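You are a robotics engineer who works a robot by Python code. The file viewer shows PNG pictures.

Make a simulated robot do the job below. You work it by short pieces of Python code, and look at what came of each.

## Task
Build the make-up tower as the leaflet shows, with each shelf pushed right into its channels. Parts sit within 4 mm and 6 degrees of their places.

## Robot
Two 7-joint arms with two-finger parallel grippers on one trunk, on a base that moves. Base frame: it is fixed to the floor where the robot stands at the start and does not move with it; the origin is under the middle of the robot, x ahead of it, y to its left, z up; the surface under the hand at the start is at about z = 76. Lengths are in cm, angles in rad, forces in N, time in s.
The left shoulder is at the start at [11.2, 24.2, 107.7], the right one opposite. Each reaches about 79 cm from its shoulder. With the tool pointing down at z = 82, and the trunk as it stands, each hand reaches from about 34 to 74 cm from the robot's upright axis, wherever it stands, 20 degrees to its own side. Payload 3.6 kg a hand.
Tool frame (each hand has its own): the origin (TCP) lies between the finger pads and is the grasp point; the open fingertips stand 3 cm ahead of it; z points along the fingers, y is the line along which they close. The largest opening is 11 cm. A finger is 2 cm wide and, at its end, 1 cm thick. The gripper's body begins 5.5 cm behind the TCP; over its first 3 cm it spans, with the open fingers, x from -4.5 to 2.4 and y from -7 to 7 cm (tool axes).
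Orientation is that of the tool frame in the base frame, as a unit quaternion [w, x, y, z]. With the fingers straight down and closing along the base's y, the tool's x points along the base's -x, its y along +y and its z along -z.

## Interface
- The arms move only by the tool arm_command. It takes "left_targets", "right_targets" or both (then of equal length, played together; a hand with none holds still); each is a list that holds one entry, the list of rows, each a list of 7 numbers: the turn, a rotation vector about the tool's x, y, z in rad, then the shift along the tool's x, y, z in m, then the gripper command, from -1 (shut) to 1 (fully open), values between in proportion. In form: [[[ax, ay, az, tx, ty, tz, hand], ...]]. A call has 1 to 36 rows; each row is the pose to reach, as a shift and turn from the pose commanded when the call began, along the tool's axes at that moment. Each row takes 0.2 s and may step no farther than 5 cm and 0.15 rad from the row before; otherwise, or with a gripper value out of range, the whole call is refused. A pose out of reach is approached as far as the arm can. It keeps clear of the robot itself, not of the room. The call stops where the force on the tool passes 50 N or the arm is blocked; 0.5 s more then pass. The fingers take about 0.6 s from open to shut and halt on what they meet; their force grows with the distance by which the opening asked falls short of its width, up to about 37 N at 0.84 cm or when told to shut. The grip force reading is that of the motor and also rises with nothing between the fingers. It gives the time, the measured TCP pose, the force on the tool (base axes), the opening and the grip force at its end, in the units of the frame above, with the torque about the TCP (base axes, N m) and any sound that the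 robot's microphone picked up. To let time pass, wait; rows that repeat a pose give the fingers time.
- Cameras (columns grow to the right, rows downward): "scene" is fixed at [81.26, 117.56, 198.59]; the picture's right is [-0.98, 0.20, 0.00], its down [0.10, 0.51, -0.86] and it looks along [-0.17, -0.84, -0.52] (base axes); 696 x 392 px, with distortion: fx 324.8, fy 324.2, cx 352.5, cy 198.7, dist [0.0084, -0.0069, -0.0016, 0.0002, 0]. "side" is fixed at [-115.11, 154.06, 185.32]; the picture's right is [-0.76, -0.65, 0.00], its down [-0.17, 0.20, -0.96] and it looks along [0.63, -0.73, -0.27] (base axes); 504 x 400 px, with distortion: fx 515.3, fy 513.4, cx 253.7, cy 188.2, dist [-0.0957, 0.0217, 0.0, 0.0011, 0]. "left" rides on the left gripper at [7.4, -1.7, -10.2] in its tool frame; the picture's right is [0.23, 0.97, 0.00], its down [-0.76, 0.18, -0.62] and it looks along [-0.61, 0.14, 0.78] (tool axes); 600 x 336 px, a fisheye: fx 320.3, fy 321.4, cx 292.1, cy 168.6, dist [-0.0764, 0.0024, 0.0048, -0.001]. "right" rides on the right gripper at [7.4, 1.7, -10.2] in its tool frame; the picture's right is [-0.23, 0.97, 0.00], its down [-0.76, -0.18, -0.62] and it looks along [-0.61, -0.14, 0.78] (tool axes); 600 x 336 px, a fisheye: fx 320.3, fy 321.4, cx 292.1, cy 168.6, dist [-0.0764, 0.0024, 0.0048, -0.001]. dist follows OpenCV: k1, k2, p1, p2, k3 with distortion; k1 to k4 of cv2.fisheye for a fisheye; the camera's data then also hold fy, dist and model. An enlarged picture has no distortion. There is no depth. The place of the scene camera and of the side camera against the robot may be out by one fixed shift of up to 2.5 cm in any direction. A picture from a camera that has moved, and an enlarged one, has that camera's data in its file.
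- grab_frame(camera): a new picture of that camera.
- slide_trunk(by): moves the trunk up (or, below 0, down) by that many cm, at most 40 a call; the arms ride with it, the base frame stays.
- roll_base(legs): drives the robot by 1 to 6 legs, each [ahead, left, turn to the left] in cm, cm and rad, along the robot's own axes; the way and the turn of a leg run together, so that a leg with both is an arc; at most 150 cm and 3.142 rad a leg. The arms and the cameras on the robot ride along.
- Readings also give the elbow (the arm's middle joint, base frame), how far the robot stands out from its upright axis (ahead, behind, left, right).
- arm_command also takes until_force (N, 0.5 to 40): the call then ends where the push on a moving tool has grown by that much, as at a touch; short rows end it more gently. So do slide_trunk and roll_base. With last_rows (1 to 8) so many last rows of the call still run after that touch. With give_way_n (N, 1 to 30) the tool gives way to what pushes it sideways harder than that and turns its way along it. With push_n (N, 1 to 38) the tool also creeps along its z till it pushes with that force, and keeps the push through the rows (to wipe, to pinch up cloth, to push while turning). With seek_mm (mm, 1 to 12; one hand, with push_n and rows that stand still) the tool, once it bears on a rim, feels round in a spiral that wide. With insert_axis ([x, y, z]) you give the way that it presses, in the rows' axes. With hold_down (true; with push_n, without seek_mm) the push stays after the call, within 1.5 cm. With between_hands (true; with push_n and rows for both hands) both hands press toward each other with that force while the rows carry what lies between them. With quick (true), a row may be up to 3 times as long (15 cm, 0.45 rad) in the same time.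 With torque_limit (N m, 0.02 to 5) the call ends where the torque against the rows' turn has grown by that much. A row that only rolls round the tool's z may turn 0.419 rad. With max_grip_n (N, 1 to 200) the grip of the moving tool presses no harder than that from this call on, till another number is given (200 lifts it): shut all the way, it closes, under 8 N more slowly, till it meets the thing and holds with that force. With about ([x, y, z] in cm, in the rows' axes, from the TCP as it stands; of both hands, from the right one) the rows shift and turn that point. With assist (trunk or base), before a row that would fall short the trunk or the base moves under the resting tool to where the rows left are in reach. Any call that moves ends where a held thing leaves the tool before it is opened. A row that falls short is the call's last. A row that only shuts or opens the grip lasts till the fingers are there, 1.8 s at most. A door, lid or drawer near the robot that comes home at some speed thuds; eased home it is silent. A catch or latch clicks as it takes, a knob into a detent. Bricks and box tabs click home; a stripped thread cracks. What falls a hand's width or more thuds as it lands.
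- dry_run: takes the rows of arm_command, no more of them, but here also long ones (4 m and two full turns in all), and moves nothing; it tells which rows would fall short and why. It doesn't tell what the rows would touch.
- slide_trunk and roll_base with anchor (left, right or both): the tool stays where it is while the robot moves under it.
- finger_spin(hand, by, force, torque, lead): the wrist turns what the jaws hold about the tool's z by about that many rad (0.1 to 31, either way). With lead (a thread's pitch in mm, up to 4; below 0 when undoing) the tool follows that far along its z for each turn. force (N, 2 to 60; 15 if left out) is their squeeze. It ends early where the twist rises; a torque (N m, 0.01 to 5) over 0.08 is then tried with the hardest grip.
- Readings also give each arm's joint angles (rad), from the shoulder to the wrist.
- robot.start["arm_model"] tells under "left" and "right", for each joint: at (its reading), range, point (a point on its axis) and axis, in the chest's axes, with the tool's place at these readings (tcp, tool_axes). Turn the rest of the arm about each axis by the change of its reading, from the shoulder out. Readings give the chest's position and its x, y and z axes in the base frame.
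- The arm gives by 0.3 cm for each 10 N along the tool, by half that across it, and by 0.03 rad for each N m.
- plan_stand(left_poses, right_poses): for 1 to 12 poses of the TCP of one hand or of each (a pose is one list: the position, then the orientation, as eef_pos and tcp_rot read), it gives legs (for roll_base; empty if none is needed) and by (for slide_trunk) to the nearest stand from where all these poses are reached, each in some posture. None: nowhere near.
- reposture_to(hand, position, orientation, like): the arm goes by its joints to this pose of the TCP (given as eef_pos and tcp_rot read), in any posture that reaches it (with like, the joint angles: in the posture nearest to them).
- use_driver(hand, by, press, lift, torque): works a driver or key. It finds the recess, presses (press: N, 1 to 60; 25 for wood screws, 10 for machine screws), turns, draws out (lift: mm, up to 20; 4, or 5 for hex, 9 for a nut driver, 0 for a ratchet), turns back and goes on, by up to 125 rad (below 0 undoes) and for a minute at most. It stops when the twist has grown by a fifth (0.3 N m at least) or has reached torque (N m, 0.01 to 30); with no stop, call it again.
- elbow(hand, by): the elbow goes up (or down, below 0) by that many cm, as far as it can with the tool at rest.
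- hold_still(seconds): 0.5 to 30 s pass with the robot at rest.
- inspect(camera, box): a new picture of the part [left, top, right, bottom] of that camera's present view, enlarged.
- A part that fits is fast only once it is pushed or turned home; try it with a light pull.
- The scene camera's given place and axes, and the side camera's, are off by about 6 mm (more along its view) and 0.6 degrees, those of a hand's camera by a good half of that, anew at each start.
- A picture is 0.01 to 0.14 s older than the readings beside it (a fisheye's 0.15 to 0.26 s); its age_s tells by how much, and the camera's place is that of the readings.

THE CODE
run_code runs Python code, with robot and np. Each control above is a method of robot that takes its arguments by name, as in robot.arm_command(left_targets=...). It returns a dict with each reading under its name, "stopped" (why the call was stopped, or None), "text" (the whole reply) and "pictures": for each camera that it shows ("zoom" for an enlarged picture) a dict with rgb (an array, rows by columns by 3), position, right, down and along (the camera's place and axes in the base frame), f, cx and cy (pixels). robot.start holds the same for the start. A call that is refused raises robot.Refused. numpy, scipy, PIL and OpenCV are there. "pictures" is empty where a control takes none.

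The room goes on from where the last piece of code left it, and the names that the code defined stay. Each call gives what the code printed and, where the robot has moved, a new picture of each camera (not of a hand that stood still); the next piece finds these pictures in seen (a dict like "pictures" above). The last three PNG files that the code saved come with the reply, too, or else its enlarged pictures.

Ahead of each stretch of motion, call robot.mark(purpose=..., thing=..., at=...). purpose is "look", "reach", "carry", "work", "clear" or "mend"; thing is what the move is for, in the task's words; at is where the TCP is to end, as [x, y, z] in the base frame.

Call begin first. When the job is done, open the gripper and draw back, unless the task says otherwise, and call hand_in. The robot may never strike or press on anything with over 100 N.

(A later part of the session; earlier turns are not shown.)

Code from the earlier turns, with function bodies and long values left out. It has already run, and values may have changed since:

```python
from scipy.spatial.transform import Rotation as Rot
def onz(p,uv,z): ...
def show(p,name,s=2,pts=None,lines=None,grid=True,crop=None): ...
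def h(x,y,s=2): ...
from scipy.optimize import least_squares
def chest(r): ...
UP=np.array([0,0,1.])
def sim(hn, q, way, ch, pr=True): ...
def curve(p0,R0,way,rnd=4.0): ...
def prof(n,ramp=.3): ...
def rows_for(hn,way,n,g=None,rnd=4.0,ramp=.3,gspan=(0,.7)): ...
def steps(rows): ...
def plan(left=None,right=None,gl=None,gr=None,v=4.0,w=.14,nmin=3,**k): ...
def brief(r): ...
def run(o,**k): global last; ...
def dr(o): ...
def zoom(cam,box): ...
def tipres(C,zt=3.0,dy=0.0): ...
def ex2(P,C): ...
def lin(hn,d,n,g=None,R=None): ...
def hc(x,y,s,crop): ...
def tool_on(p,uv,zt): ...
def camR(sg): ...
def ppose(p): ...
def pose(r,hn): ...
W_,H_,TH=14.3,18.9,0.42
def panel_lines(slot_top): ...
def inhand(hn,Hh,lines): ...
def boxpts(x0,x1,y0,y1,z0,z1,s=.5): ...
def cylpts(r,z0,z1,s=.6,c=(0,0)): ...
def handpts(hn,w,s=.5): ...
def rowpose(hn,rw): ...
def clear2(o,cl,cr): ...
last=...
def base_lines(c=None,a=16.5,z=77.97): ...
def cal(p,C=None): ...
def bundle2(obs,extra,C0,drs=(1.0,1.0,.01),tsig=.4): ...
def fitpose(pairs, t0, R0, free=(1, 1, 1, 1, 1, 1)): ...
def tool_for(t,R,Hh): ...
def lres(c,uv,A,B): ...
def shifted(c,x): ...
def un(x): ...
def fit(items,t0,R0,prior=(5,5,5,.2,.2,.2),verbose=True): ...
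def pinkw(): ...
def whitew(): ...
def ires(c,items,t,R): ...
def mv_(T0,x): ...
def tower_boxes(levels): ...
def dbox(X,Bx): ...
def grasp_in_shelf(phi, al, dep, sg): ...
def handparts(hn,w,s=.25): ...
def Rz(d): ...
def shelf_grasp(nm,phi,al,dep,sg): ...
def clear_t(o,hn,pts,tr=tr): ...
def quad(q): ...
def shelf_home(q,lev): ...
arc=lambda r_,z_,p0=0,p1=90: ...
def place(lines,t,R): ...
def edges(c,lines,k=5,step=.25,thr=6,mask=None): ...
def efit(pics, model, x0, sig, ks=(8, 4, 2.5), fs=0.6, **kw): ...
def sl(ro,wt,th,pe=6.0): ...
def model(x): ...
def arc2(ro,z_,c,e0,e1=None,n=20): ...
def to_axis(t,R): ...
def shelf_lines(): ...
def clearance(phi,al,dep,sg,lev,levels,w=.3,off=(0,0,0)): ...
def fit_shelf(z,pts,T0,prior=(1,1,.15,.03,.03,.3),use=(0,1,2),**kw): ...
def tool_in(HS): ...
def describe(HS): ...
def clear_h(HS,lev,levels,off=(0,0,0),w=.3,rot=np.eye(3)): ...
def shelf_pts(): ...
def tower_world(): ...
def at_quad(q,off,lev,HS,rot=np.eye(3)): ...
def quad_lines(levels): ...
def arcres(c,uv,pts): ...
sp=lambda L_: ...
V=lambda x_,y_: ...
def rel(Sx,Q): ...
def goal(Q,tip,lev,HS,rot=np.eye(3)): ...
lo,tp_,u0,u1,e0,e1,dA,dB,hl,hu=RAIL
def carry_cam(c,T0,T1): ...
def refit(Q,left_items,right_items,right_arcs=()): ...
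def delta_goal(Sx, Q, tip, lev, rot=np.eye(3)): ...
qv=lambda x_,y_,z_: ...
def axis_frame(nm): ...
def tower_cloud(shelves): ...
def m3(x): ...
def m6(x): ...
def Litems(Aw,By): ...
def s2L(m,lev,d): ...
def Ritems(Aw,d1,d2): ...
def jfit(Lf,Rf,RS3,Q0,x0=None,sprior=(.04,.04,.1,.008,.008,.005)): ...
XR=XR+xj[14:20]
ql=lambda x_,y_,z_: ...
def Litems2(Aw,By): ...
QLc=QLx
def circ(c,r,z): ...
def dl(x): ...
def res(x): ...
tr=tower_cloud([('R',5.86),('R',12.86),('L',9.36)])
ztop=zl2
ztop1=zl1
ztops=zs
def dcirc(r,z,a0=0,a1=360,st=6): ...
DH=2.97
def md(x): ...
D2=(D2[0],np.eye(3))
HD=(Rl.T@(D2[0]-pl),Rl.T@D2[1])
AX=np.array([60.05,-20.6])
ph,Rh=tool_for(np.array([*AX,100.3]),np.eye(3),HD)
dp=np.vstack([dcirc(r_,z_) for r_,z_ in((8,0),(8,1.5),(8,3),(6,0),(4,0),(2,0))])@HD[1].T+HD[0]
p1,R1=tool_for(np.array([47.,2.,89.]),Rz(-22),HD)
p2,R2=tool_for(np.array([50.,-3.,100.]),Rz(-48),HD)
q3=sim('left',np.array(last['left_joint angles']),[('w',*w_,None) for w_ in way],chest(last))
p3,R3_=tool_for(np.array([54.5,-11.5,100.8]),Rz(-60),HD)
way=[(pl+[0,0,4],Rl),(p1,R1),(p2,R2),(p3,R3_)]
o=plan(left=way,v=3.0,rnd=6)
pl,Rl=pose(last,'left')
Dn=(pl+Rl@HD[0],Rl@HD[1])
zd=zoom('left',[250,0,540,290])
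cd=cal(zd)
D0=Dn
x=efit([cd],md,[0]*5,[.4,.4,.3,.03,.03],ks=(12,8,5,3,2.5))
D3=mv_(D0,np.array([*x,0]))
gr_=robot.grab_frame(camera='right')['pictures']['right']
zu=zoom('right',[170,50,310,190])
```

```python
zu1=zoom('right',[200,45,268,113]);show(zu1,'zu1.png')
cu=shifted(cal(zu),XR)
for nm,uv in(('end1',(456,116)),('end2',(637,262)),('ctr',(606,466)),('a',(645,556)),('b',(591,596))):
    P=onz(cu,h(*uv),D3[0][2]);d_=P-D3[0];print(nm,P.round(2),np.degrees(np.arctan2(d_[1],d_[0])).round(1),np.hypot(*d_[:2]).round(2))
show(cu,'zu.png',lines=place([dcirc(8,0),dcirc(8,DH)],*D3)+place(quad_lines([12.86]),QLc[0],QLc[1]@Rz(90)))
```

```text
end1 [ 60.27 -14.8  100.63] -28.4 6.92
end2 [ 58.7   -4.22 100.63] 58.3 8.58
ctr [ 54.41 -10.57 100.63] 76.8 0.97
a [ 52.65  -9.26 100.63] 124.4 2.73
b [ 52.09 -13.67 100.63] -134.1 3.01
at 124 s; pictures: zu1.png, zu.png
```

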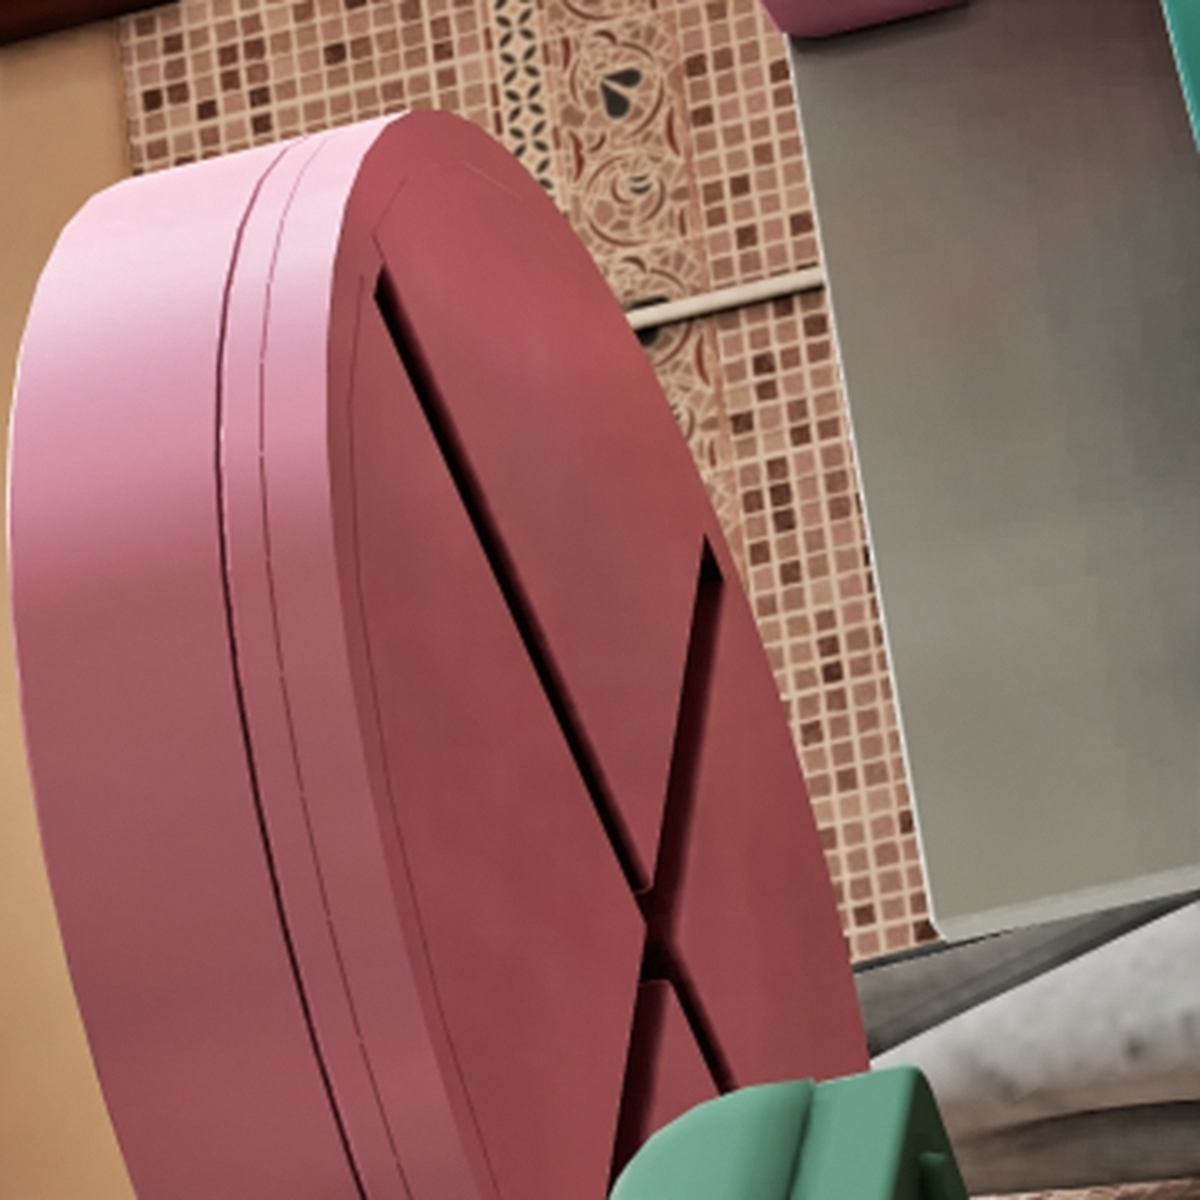

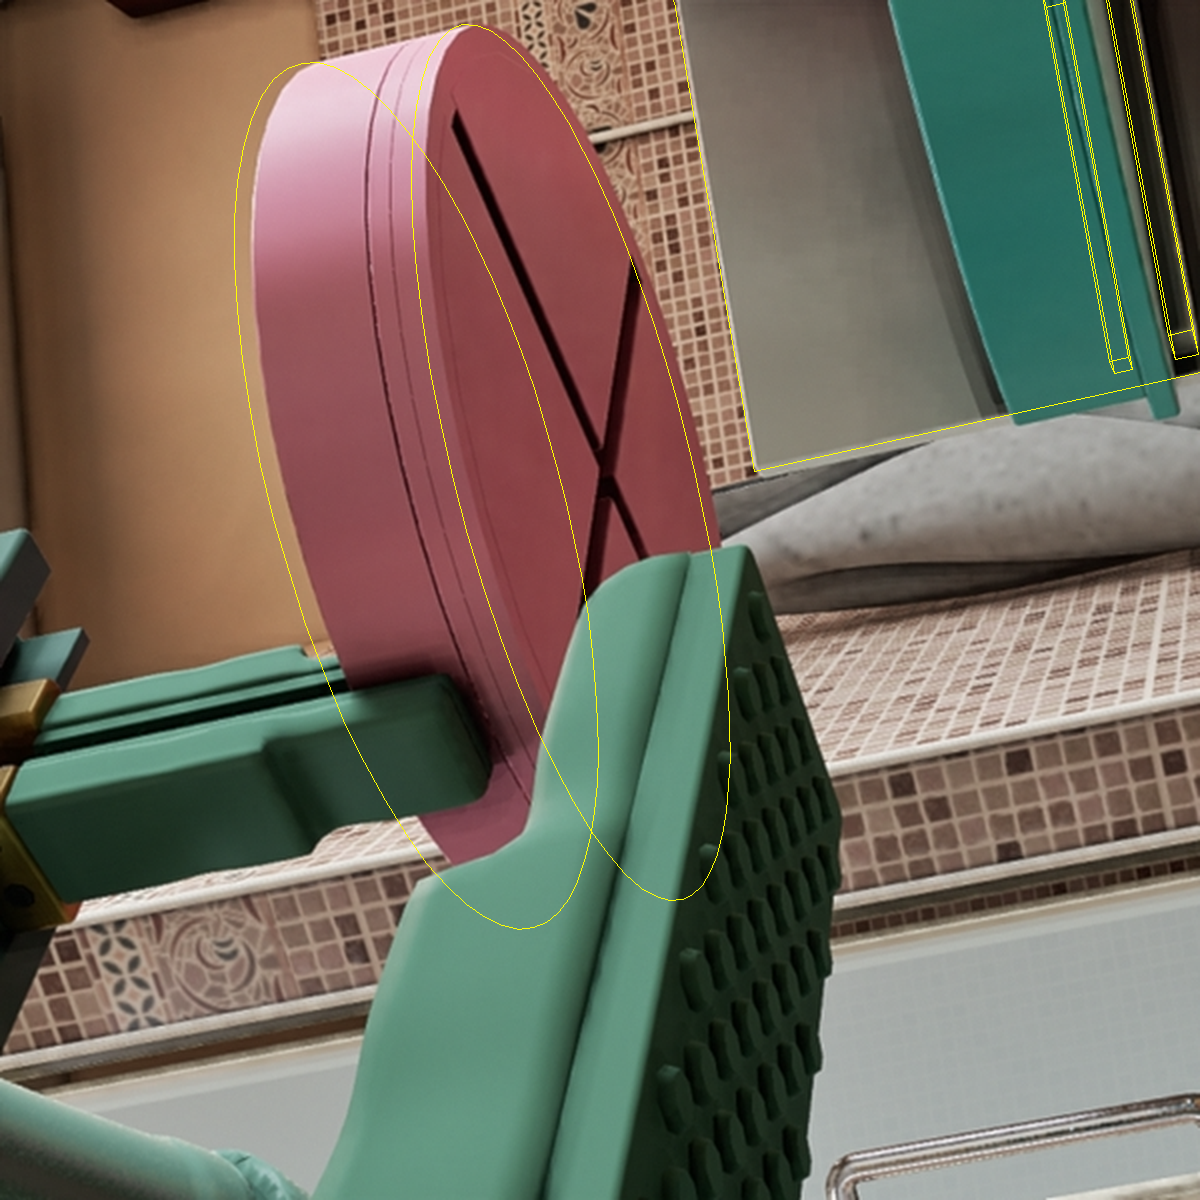

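```python
def dish_items(w2,L):
    return [((386,267),[L,w2,0]),((374,298),[L,-w2,0]),((706,535),[w2,L,0]),((722,578),[-w2,L,0]),((653,890),[w2,w2,0]),((644,922),[w2,-w2,0]),((666,936),[-w2,w2,0]),((668,980),[-w2,-w2,0]),
     ((609,1185),[w2,0,0],[w2,-5,0]),((645,1140),[-w2,0,0],[-w2,-5,0]),((720,1097),[0,-w2,0],[-5,-w2,0]),((733,1093),[0,w2,0],[-5,w2,0])]
bot=[(415,110),(345,205),(327,400),(345,650),(400,920),(470,1180),(500,140),(620,305),(735,570),(815,810),(868,1060)]
top=[(100,190),(30,310),(8,480),(30,780),(90,1060)]
cu1=shifted(cal(zu1),XR)
Dg0=(D3[0],Rz(-35))
def dres(c,D,bot,top,R_=8.0,H=DH):
    r=[]
    for uv in bot:r+=arcres(c,uv,dcirc(R_,0,st=1)@D[1].T+D[0])
    for uv in top:r+=arcres(c,uv,dcirc(R_,H,st=1)@D[1].T+D[0])
    return r
def res(x):
    D=mv_(Dg0,x[:6]);return np.array(ires(cu1,dish_items(x[6],x[7]),*D)+dres(cu1,D,bot,top,8.0,x[8])+list(x[:6]/[.5,.5,.5,.03,.03,.2]))
s=least_squares(res,[0]*6+[.3,7.3,DH],loss='soft_l1',x_scale=[.1]*3+[.01]*3+[.1]*3);print(s.fun.round(1),s.x)
Dg=mv_(Dg0,s.x[:6]);print(Dg,np.degrees(np.arctan2(Dg[1][1,0],Dg[1][0,0])));W2,GL=s.x[6:8];DH2=s.x[8]
def groove(w=None,L=None):
    w=W2 if w is None else w;L=GL if L is None else L
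    return [np.array([[L,w,0],[w,w,0],[w,L,0],[-w,L,0],[-w,w,0],[-L,w,0],[-L,-w,0],[-w,-w,0],[-w,-L,0],[w,-L,0],[w,-w,0],[L,-w,0],[L,w,0]],float)]
show(cu1,'zu1.png',lines=place(groove()+[dcirc(8,0),dcirc(8,DH2)],*Dg))
zw=zoom('right',[215,0,325,110]);show(zw,'zw.png')
zs=zoom('scene',[322,206,372,256]);show(zs,'zs0.png',s=3,crop=(150,0,550,390))
```

```text
[-1.  -0.4  0.8  0.5 -0.6 -1.2  0.5  0.7 -0.9  0.6  1.   2.   2.8  1.6 -0.7 -3.  -1.  -1.  -0.1  2.  -0.2  0.5 -0.3  0.6 -1.1  0.9  0.3 -0.4 -1.2
  1.3  0.  -0.1 -0.8 -0.4  0.2  1.2  0.2  1.1 -0.2 -0.3  0.2 -0.1] [ 0.086  0.566 -0.08  -0.009  0.005 -0.01   0.302  7.241  2.956]
(array([ 54.273, -10.948, 100.547]), array([[ 0.813,  0.582,  0.005],
       [-0.582,  0.813,  0.009],
       [ 0.001, -0.01 ,  1.   ]])) -35.57446896241359
at 124 s; pictures: zu1.png, zw.png, zs0.png
```

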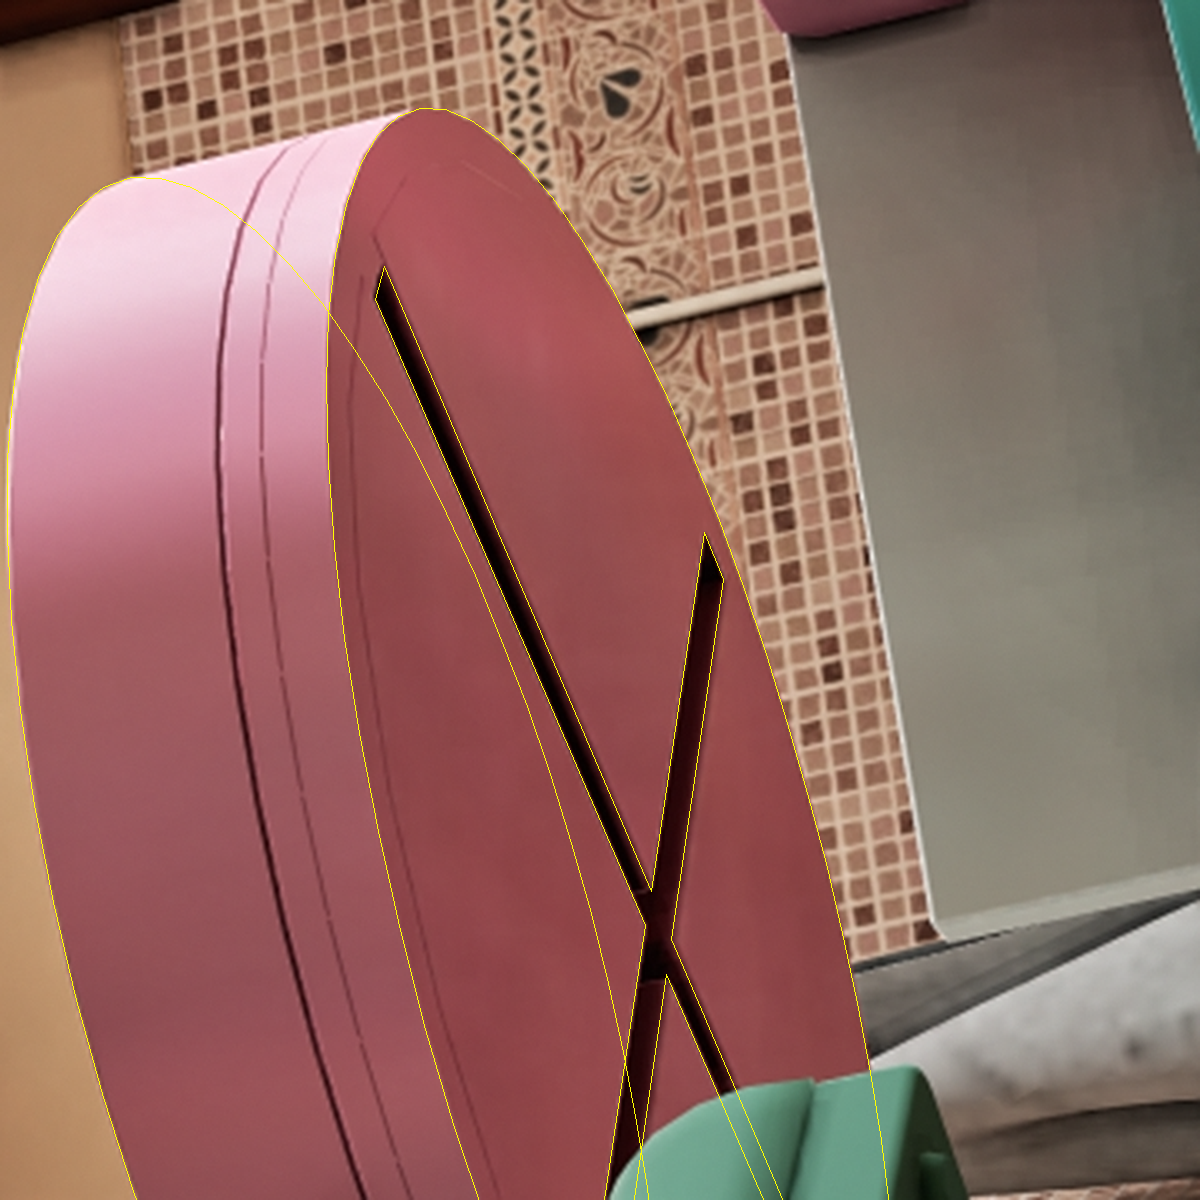

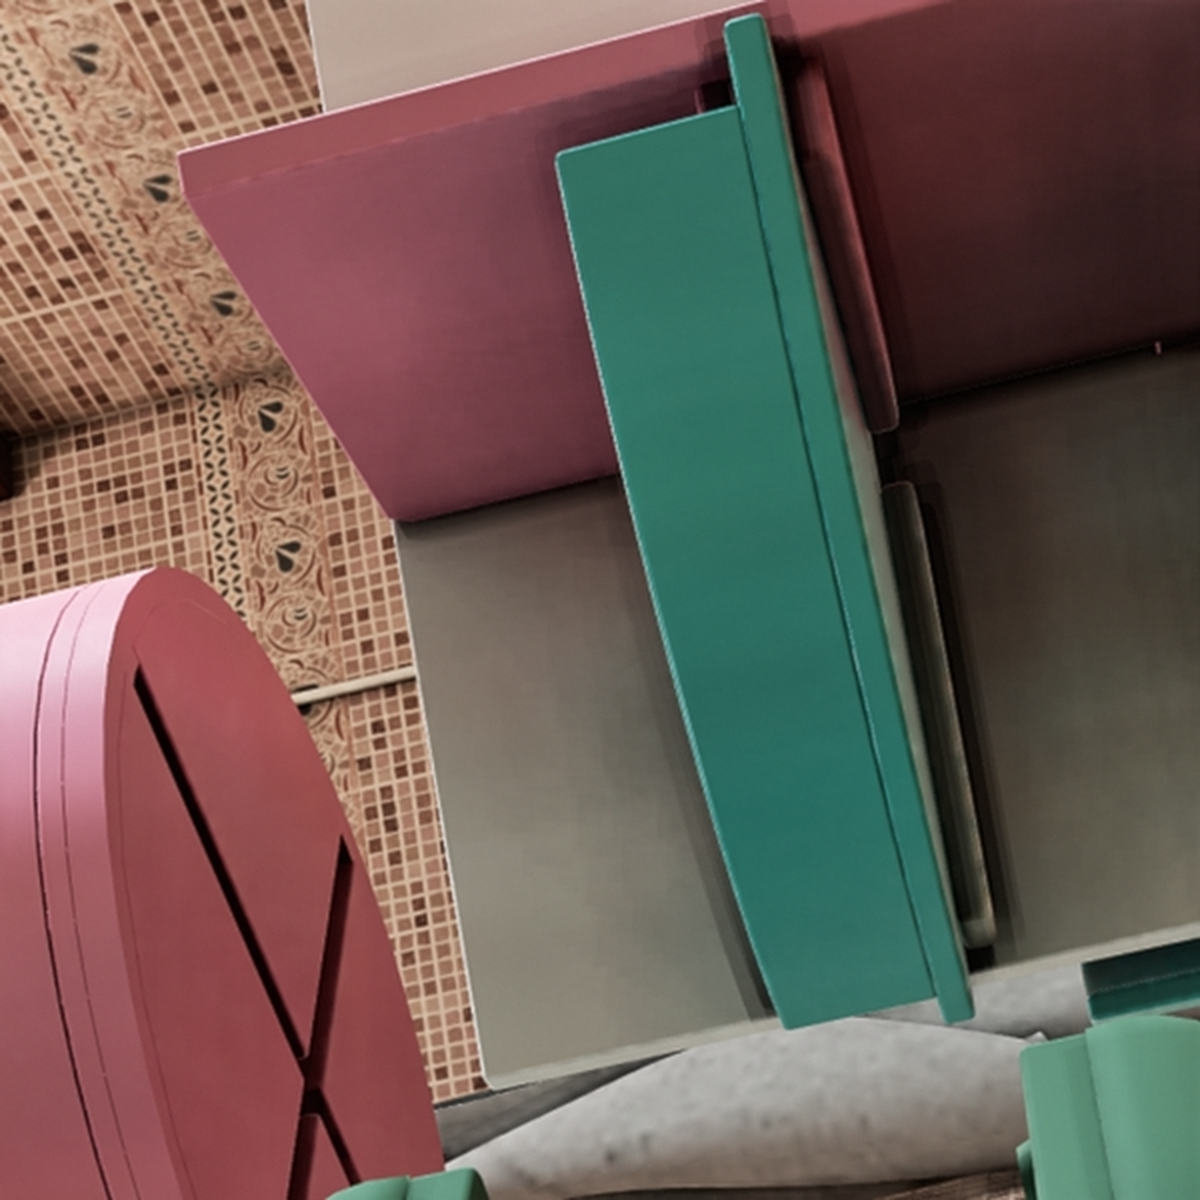

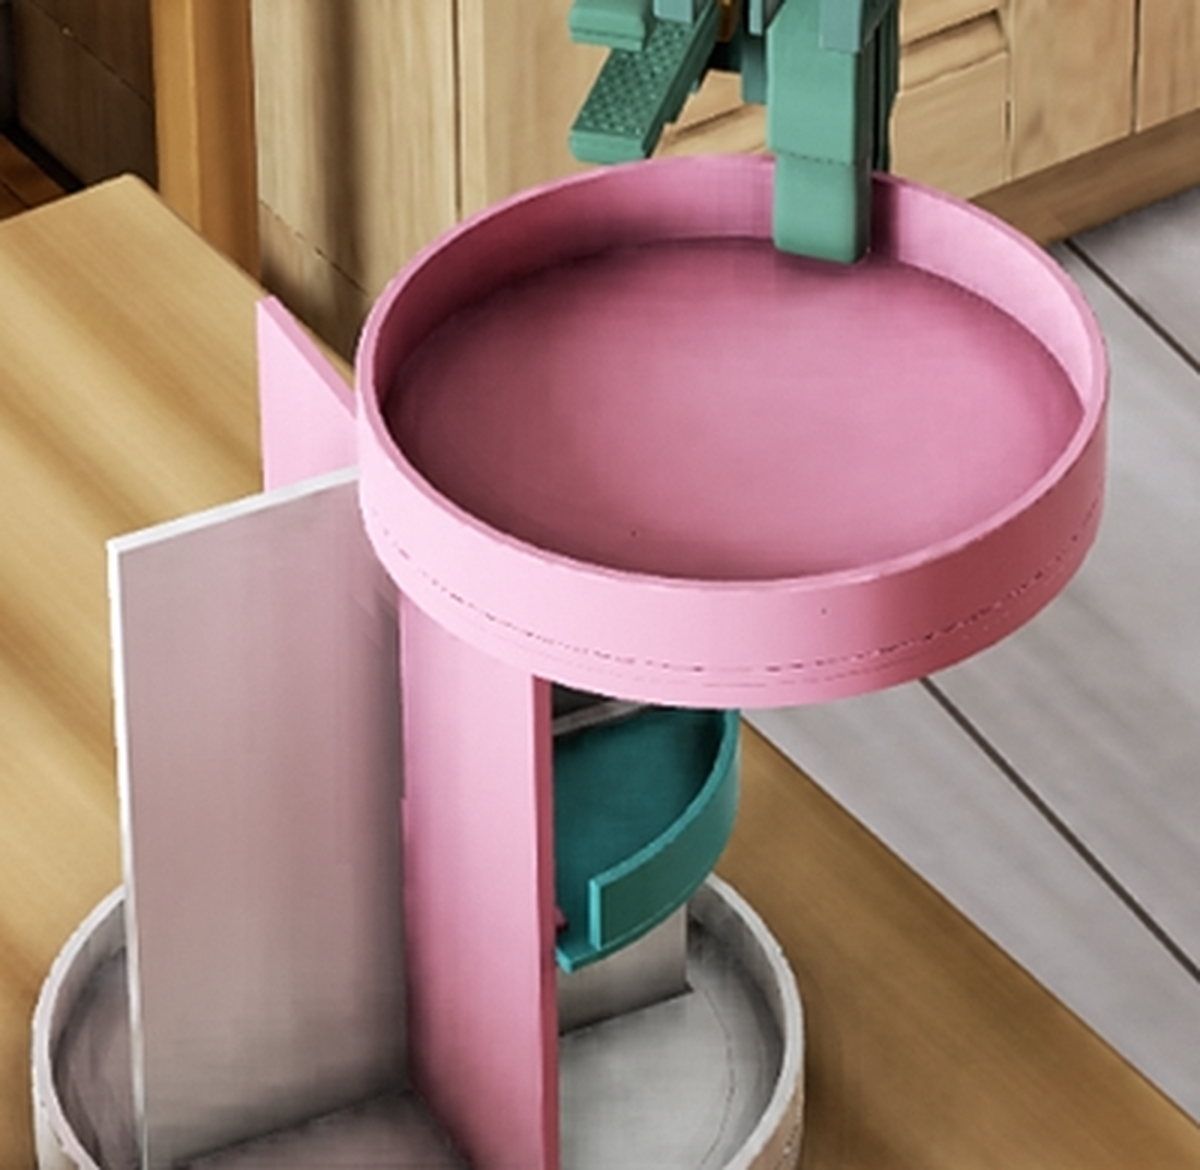

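```python
def sc(x,y,s=3,ox=150,oy=0):  # display coords of a cropped scene zoom -> the 2x coords that ires takes
    u,v=(x+.5)/s-.5+ox,(y+.5)/s-.5+oy;return ((u+.5)*2-.5,(v+.5)*2-.5)
# panel frames in the L-quadrant axes: x along pink to the left, y along white toward the robot
def Witems(a,t):
    return {'L':[(ztop,[((779,344),[-t,a,H_]),((832,396),[t,a,H_]),((271,956),[-t,-a,H_]),((305,970),[t,-a,H_]),((600,545),[-t,a,H_],[-t,-a,H_]),((700,540),[t,a,H_],[t,-a,H_])]),
      (ztop1,[((79,317),[-t,a,H_]),((194,433),[t,a,H_]),((420,240),*V(-t,a)),((870,142),*V(-t,a)),((400,362),*V(t,a)),((950,176),*V(t,a)),((390,623),[t,e0,u1+3.5]),((433,665),[t+hu,e0,u1+3.5]),((779,255),[t,e1,u1+3.5]),((0,642),[t,a,H_],[t,-a,H_]),((0,410),[-t,a,H_],[-t,-a,H_])])],
      'R':[(zw,[((483,1077),[-t,a,H_]),((495,1091),[t,a,H_],[t,a,0]),((395,522),[-t,a,H_],[-t,-a,H_]),((440,830),[-t,a,H_],[-t,-a,H_]),((307,10),[-t,a,H_],[-t,-a,H_]),((1190,926),*V(t,a)),((690,1050),*V(t,a))])],
      'S':[(ztops,[(sc(89,333),[-t,-a,H_]),(sc(99,346),[t,-a,H_]),(sc(600,177),[-t,a,H_],[-t,-a,H_]),(sc(600,191),[t,a,H_],[t,-a,H_]),(sc(717,300),*V(t,a)),(sc(719,800),*V(t,a)),(sc(133,1015),*V(t,-a))])]}
def Pitems(a,t):
    n=[[-a,t,H_],[a,t,H_]];b=[[-a,-t,H_],[a,-t,H_]]
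    return {'L':[(ztop,[((0,462),*n),((428,716),*n),((527,772),*n),((718,890),*n),((0,494),*b),((420,733),*b),((514,785),*b),((700,897),*b),((0,99),*V(-a,t)),((240,116),*V(-a,t)),((1035,922),*V(a,t)),((1118,745),*V(a,t))])],
      'R':[(zw,[((177,155),[-a,-t,H_]),((183,194),[-a,t,H_]),((300,369),*n),((380,502),*n),((760,2),*V(-a,-t)),((720,50),*V(-a,t))])],
      'S':[(ztops,[(sc(251,73),[-a,-t,H_]),(sc(270,65),[-a,t,H_]),(sc(552,435),[a,-t,H_]),(sc(569,429),[a,t,H_]),(sc(581,1100),*V(a,t)),(sc(564,1100),*V(a,-t))])]}
CC={}
def Cz(z):
    if id(z) not in CC: CC[id(z)]=(z,cal(z))
    return CC[id(z)][1]
T0=(QLc[0]+QLc[1]@[0,0,H_],QLc[1])
def topf(x): 
    t,R=mv_(T0,x);return t-R@[0,0,H_],R
def res(x):
    Wp,Pp=topf(x[:6]),topf(x[6:12]);a_,t_=x[12],x[13];r=[]
    for I,F in((Witems(a_,t_),Wp),(Pitems(a_,t_),Pp)):
        for z,it in I['L']:r+=ires(Cz(z),it,*F)
        for z,it in I['R']:r+=ires(shifted(Cz(z),XR+x[14:20]),it,*F)
        for z,it in I['S']:r+=list(2.5*np.array(ires(shifted(Cz(z),np.r_[x[20:23],0,0,0]),it,*F)))
    db=(Wp[0]-Pp[0])
    return np.array(r+list(x[:12]/np.tile([.5,.5,.3,.02,.02,.03],2))+[(a_-7.15)/.05,(t_-.235)/.01]+list(x[14:20]/[.2,.2,.2,.004,.004,.004])+list(x[20:23]/.5)+[db[2]/.03]+list(db[:2]/.1))
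x0=np.zeros(23);x0[12:14]=7.15,.235
s=least_squares(res,x0,loss='soft_l1',x_scale=[.1]*3+[.003]*3+[.1]*3+[.003]*3+[.05,.01]+[.1]*3+[.003]*3+[.1]*3,max_nfev=300);print(s.fun.round(1));print(s.x.round(3));xt=s.x
Wp,Pp=topf(xt[:6]),topf(xt[6:12])
for nm,F in(('white',Wp),('pink',Pp)):
    c_=F[0]+F[1]@[0,0,H_];print(nm,'top',c_,'in T0',(c_-T0[0])@T0[1],'bottom',(F[0]-QLc[0])@T0[1],'yaw',np.degrees(np.arctan2(F[1][1,0],F[1][0,0])),'up',F[1][:,2]@T0[1])
```

```text
[ 0.4 -0.6 -0.1 -0.3 -0.7 -1.1  2.1  0.3  4.2  0.2 -0.3  0.5 -1.3 -0.8  1.2  0.5 -0.3  0.4  0.1 -0.9  0.1 -0.2 -1.5 -0.9  0.   0.6  0.4  0.4  1.2
  1.5 -1.4 -0.2  6.2 -1.7  0.5 -0.2  0.1 -0.8 -0.4  0.2 -1.1 -0.   0.4  0.5  0.9 -0.2  2.  -0.4 -1.6 -2.5 -0.4 -0.5 -0.4  1.2  2.7  0.2 -2.5  0.7
  0.6 -2.4 -0.7 -2.5  2.7 -0.8 -0.1  0.1  1.5 -1.6  0.5  1.6 -0.2 -0.6  1.8 -0.4  0.   0.1  0.   0.4 -0.  -0.3  0.2  0.  -0.4  0.6 -0.   0.3  0.2
 -1.1  0.2 -0.   0.7  0.6  0.6  0.   0.4 -0.1  0.5 -0.1  0.7]
[-0.207  0.013  0.017  0.     0.008 -0.    -0.128  0.079  0.002 -0.007  0.011 -0.     7.165  0.237 -0.22   0.036 -0.001  0.003  0.002  0.002  0.02
  0.193 -0.073]
white top [ 59.842 -20.451  95.412] in T0 [0.071 0.195 0.018] bottom [0.113 0.335 0.019] yaw 106.51053639952771 up [-0.002 -0.007  1.   ]
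pink top [ 59.921 -20.385  95.397] in T0 [0.113 0.1   0.003] bottom [0.041 0.348 0.004] yaw 106.48997706118782 up [ 0.004 -0.013  1.   ]
at 124 s; pictures: none, as the robot has not moved
```

```python
pl,Rl=pose(last,'left')
nrm=np.array([.0045,.0075,1]);nrm/=np.linalg.norm(nrm)
Rt=Rot.from_rotvec(np.cross(UP,nrm)).as_matrix()
Dc=(np.array([54.17,-11.45,100.5]),Rt@Rz(-35.5))
HD=(Rl.T@(Dc[0]-pl),Rl.T@Dc[1])
TC=T0[0]+T0[1]@[.085,.14,0];print(TC)
pg,Rg=tool_for(TC+[0,0,1.0],Rz(-73.5),HD)
pm,Rm=tool_for(TC+[-.3,.5,3.0],Rz(-71),HD)
o=plan(left=[(pm,Rm),(pg,Rg)],v=2.6,w=.12,rnd=3);dr(o)
dp=np.vstack([dcirc(r_,z_) for r_,z_ in((8,0),(8,1.5),(8,3),(6,0),(4,0),(2,0))])@HD[1].T+HD[0]
print([round((dp@R_.T+p_)[:,2].min(),1) for p_,R_ in(rowpose('left',x_) for x_ in o['left_targets'][0])],clear_t(o,'left',handpts('left',.4),tr))
robot.mark(purpose='carry',thing='top dish',at=list(pg))
r=run(o)
zw=zoom('right',[205,0,315,110]);show(zw,'zw.png')
zl=zoom('left',[230,0,400,130]);show(zl,'zl.png')
zsd=zoom('side',[190,205,240,255]);show(zsd,'zsd.png')
```

```text
[ 59.891 -20.422  95.394]
8 rows: every row is in reach
[np.float64(100.3), np.float64(100.0), np.float64(99.7), np.float64(99.3), np.float64(98.9), np.float64(98.2), np.float64(97.2), np.float64(96.4)] [7.2 6.7 6.  5.4 4.9 4.2 3.2 2.4]
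t 125.5 stopped None
left [52.78, -23.49, 100.91] [0.001, 0.557, 0.83, 0.002] F [-0.2, 0.5, -1.6] T [-0.04, 0.13, 0.01] w 0.29 gf 36.8 q [1.915, 0.19, -1.274, 1.363, 2.508, -2.423, 0.634] elb [33.08, -4.35, 110.77]
right [49.67, -45.3, 90.03] [-0.688, 0.689, -0.16, 0.161] F [-0.3, -0.3, 0.4] T [-0.03, 0.0, -0.01] w 2.58 gf 0.2 q [0.007, 0.592, -0.028, 2.351, -1.894, 0.604, 0.693] elb [19.98, -80.18, 81.48]
left joints allow a turn about the tool's z of: [3.84, -3.142] | robot x, y, heading: [0.99, -42.62, 0.296] | chest position: [9.76, -39.87, 107.92]
at 126 s; pictures: scene, left, side, zw.png, zl.png, zsd.png
```

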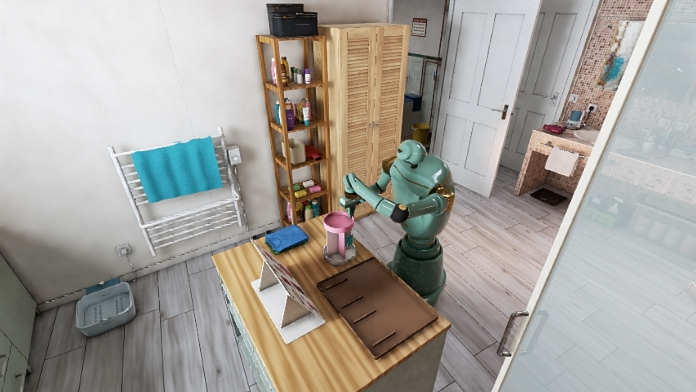

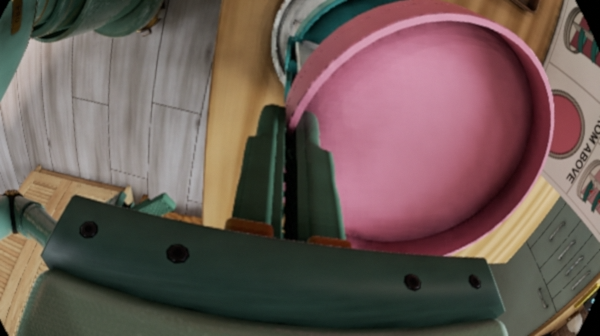

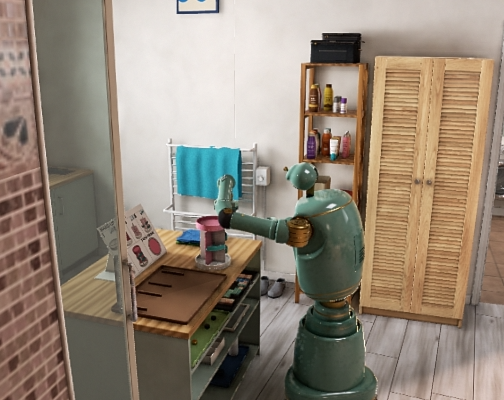

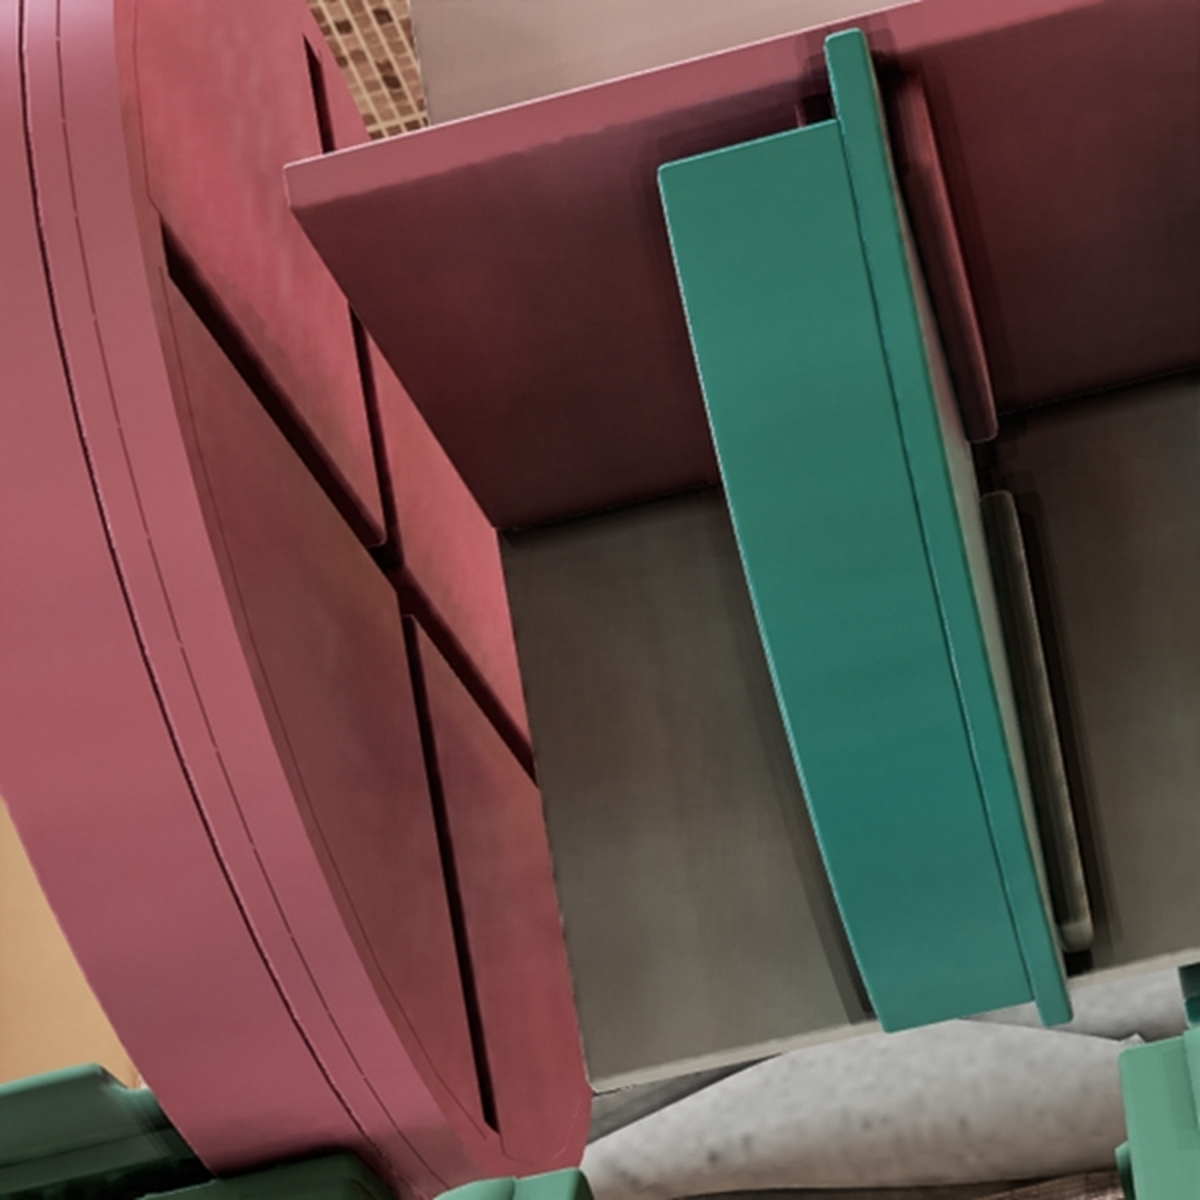

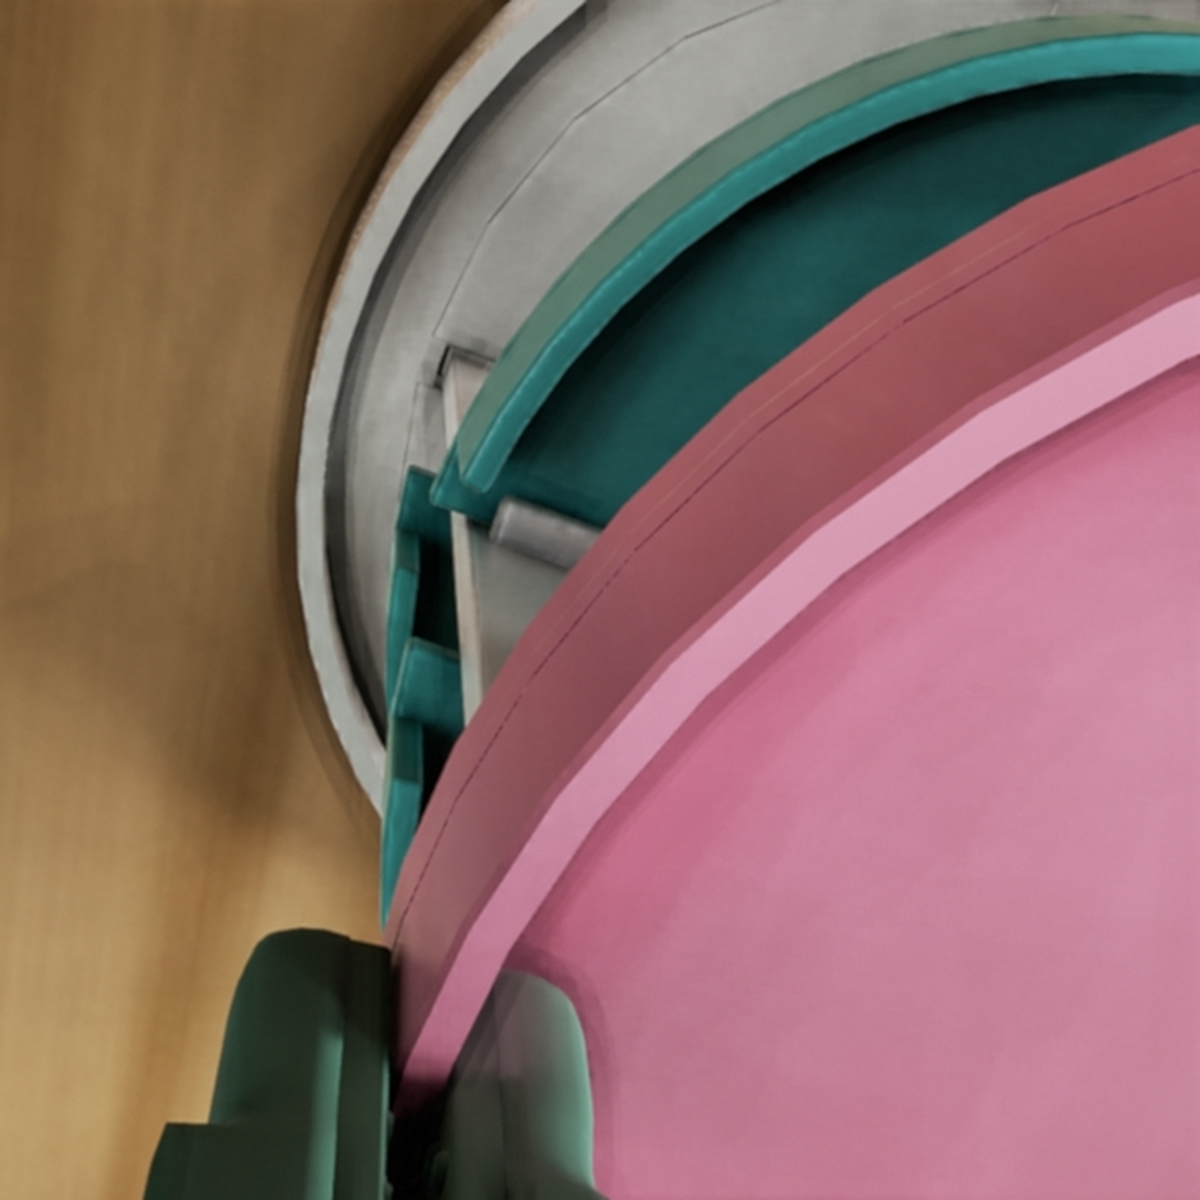

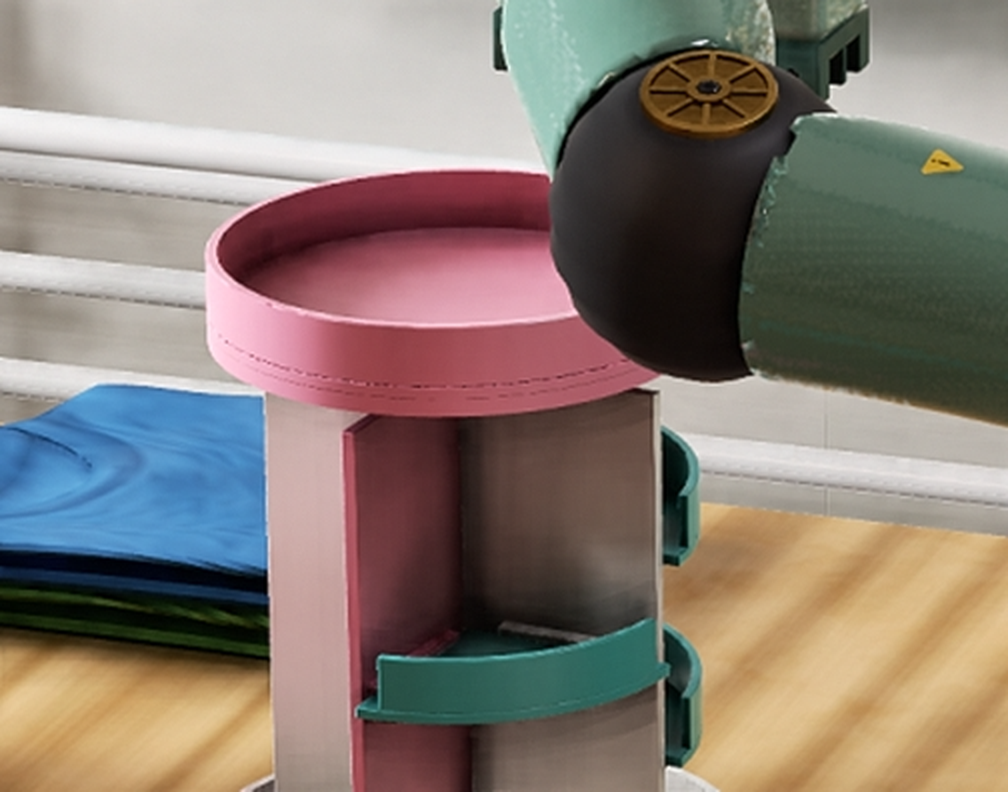

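```python
r1=zoom('right',[200,0,270,20]);show(r1,'r1.png')
r2=zoom('right',[222,35,262,75]);show(r2,'r2.png')
r3=zoom('right',[235,75,275,115]);show(r3,'r3.png')
```

```text
at 126 s; pictures: r1.png, r2.png, r3.png
```

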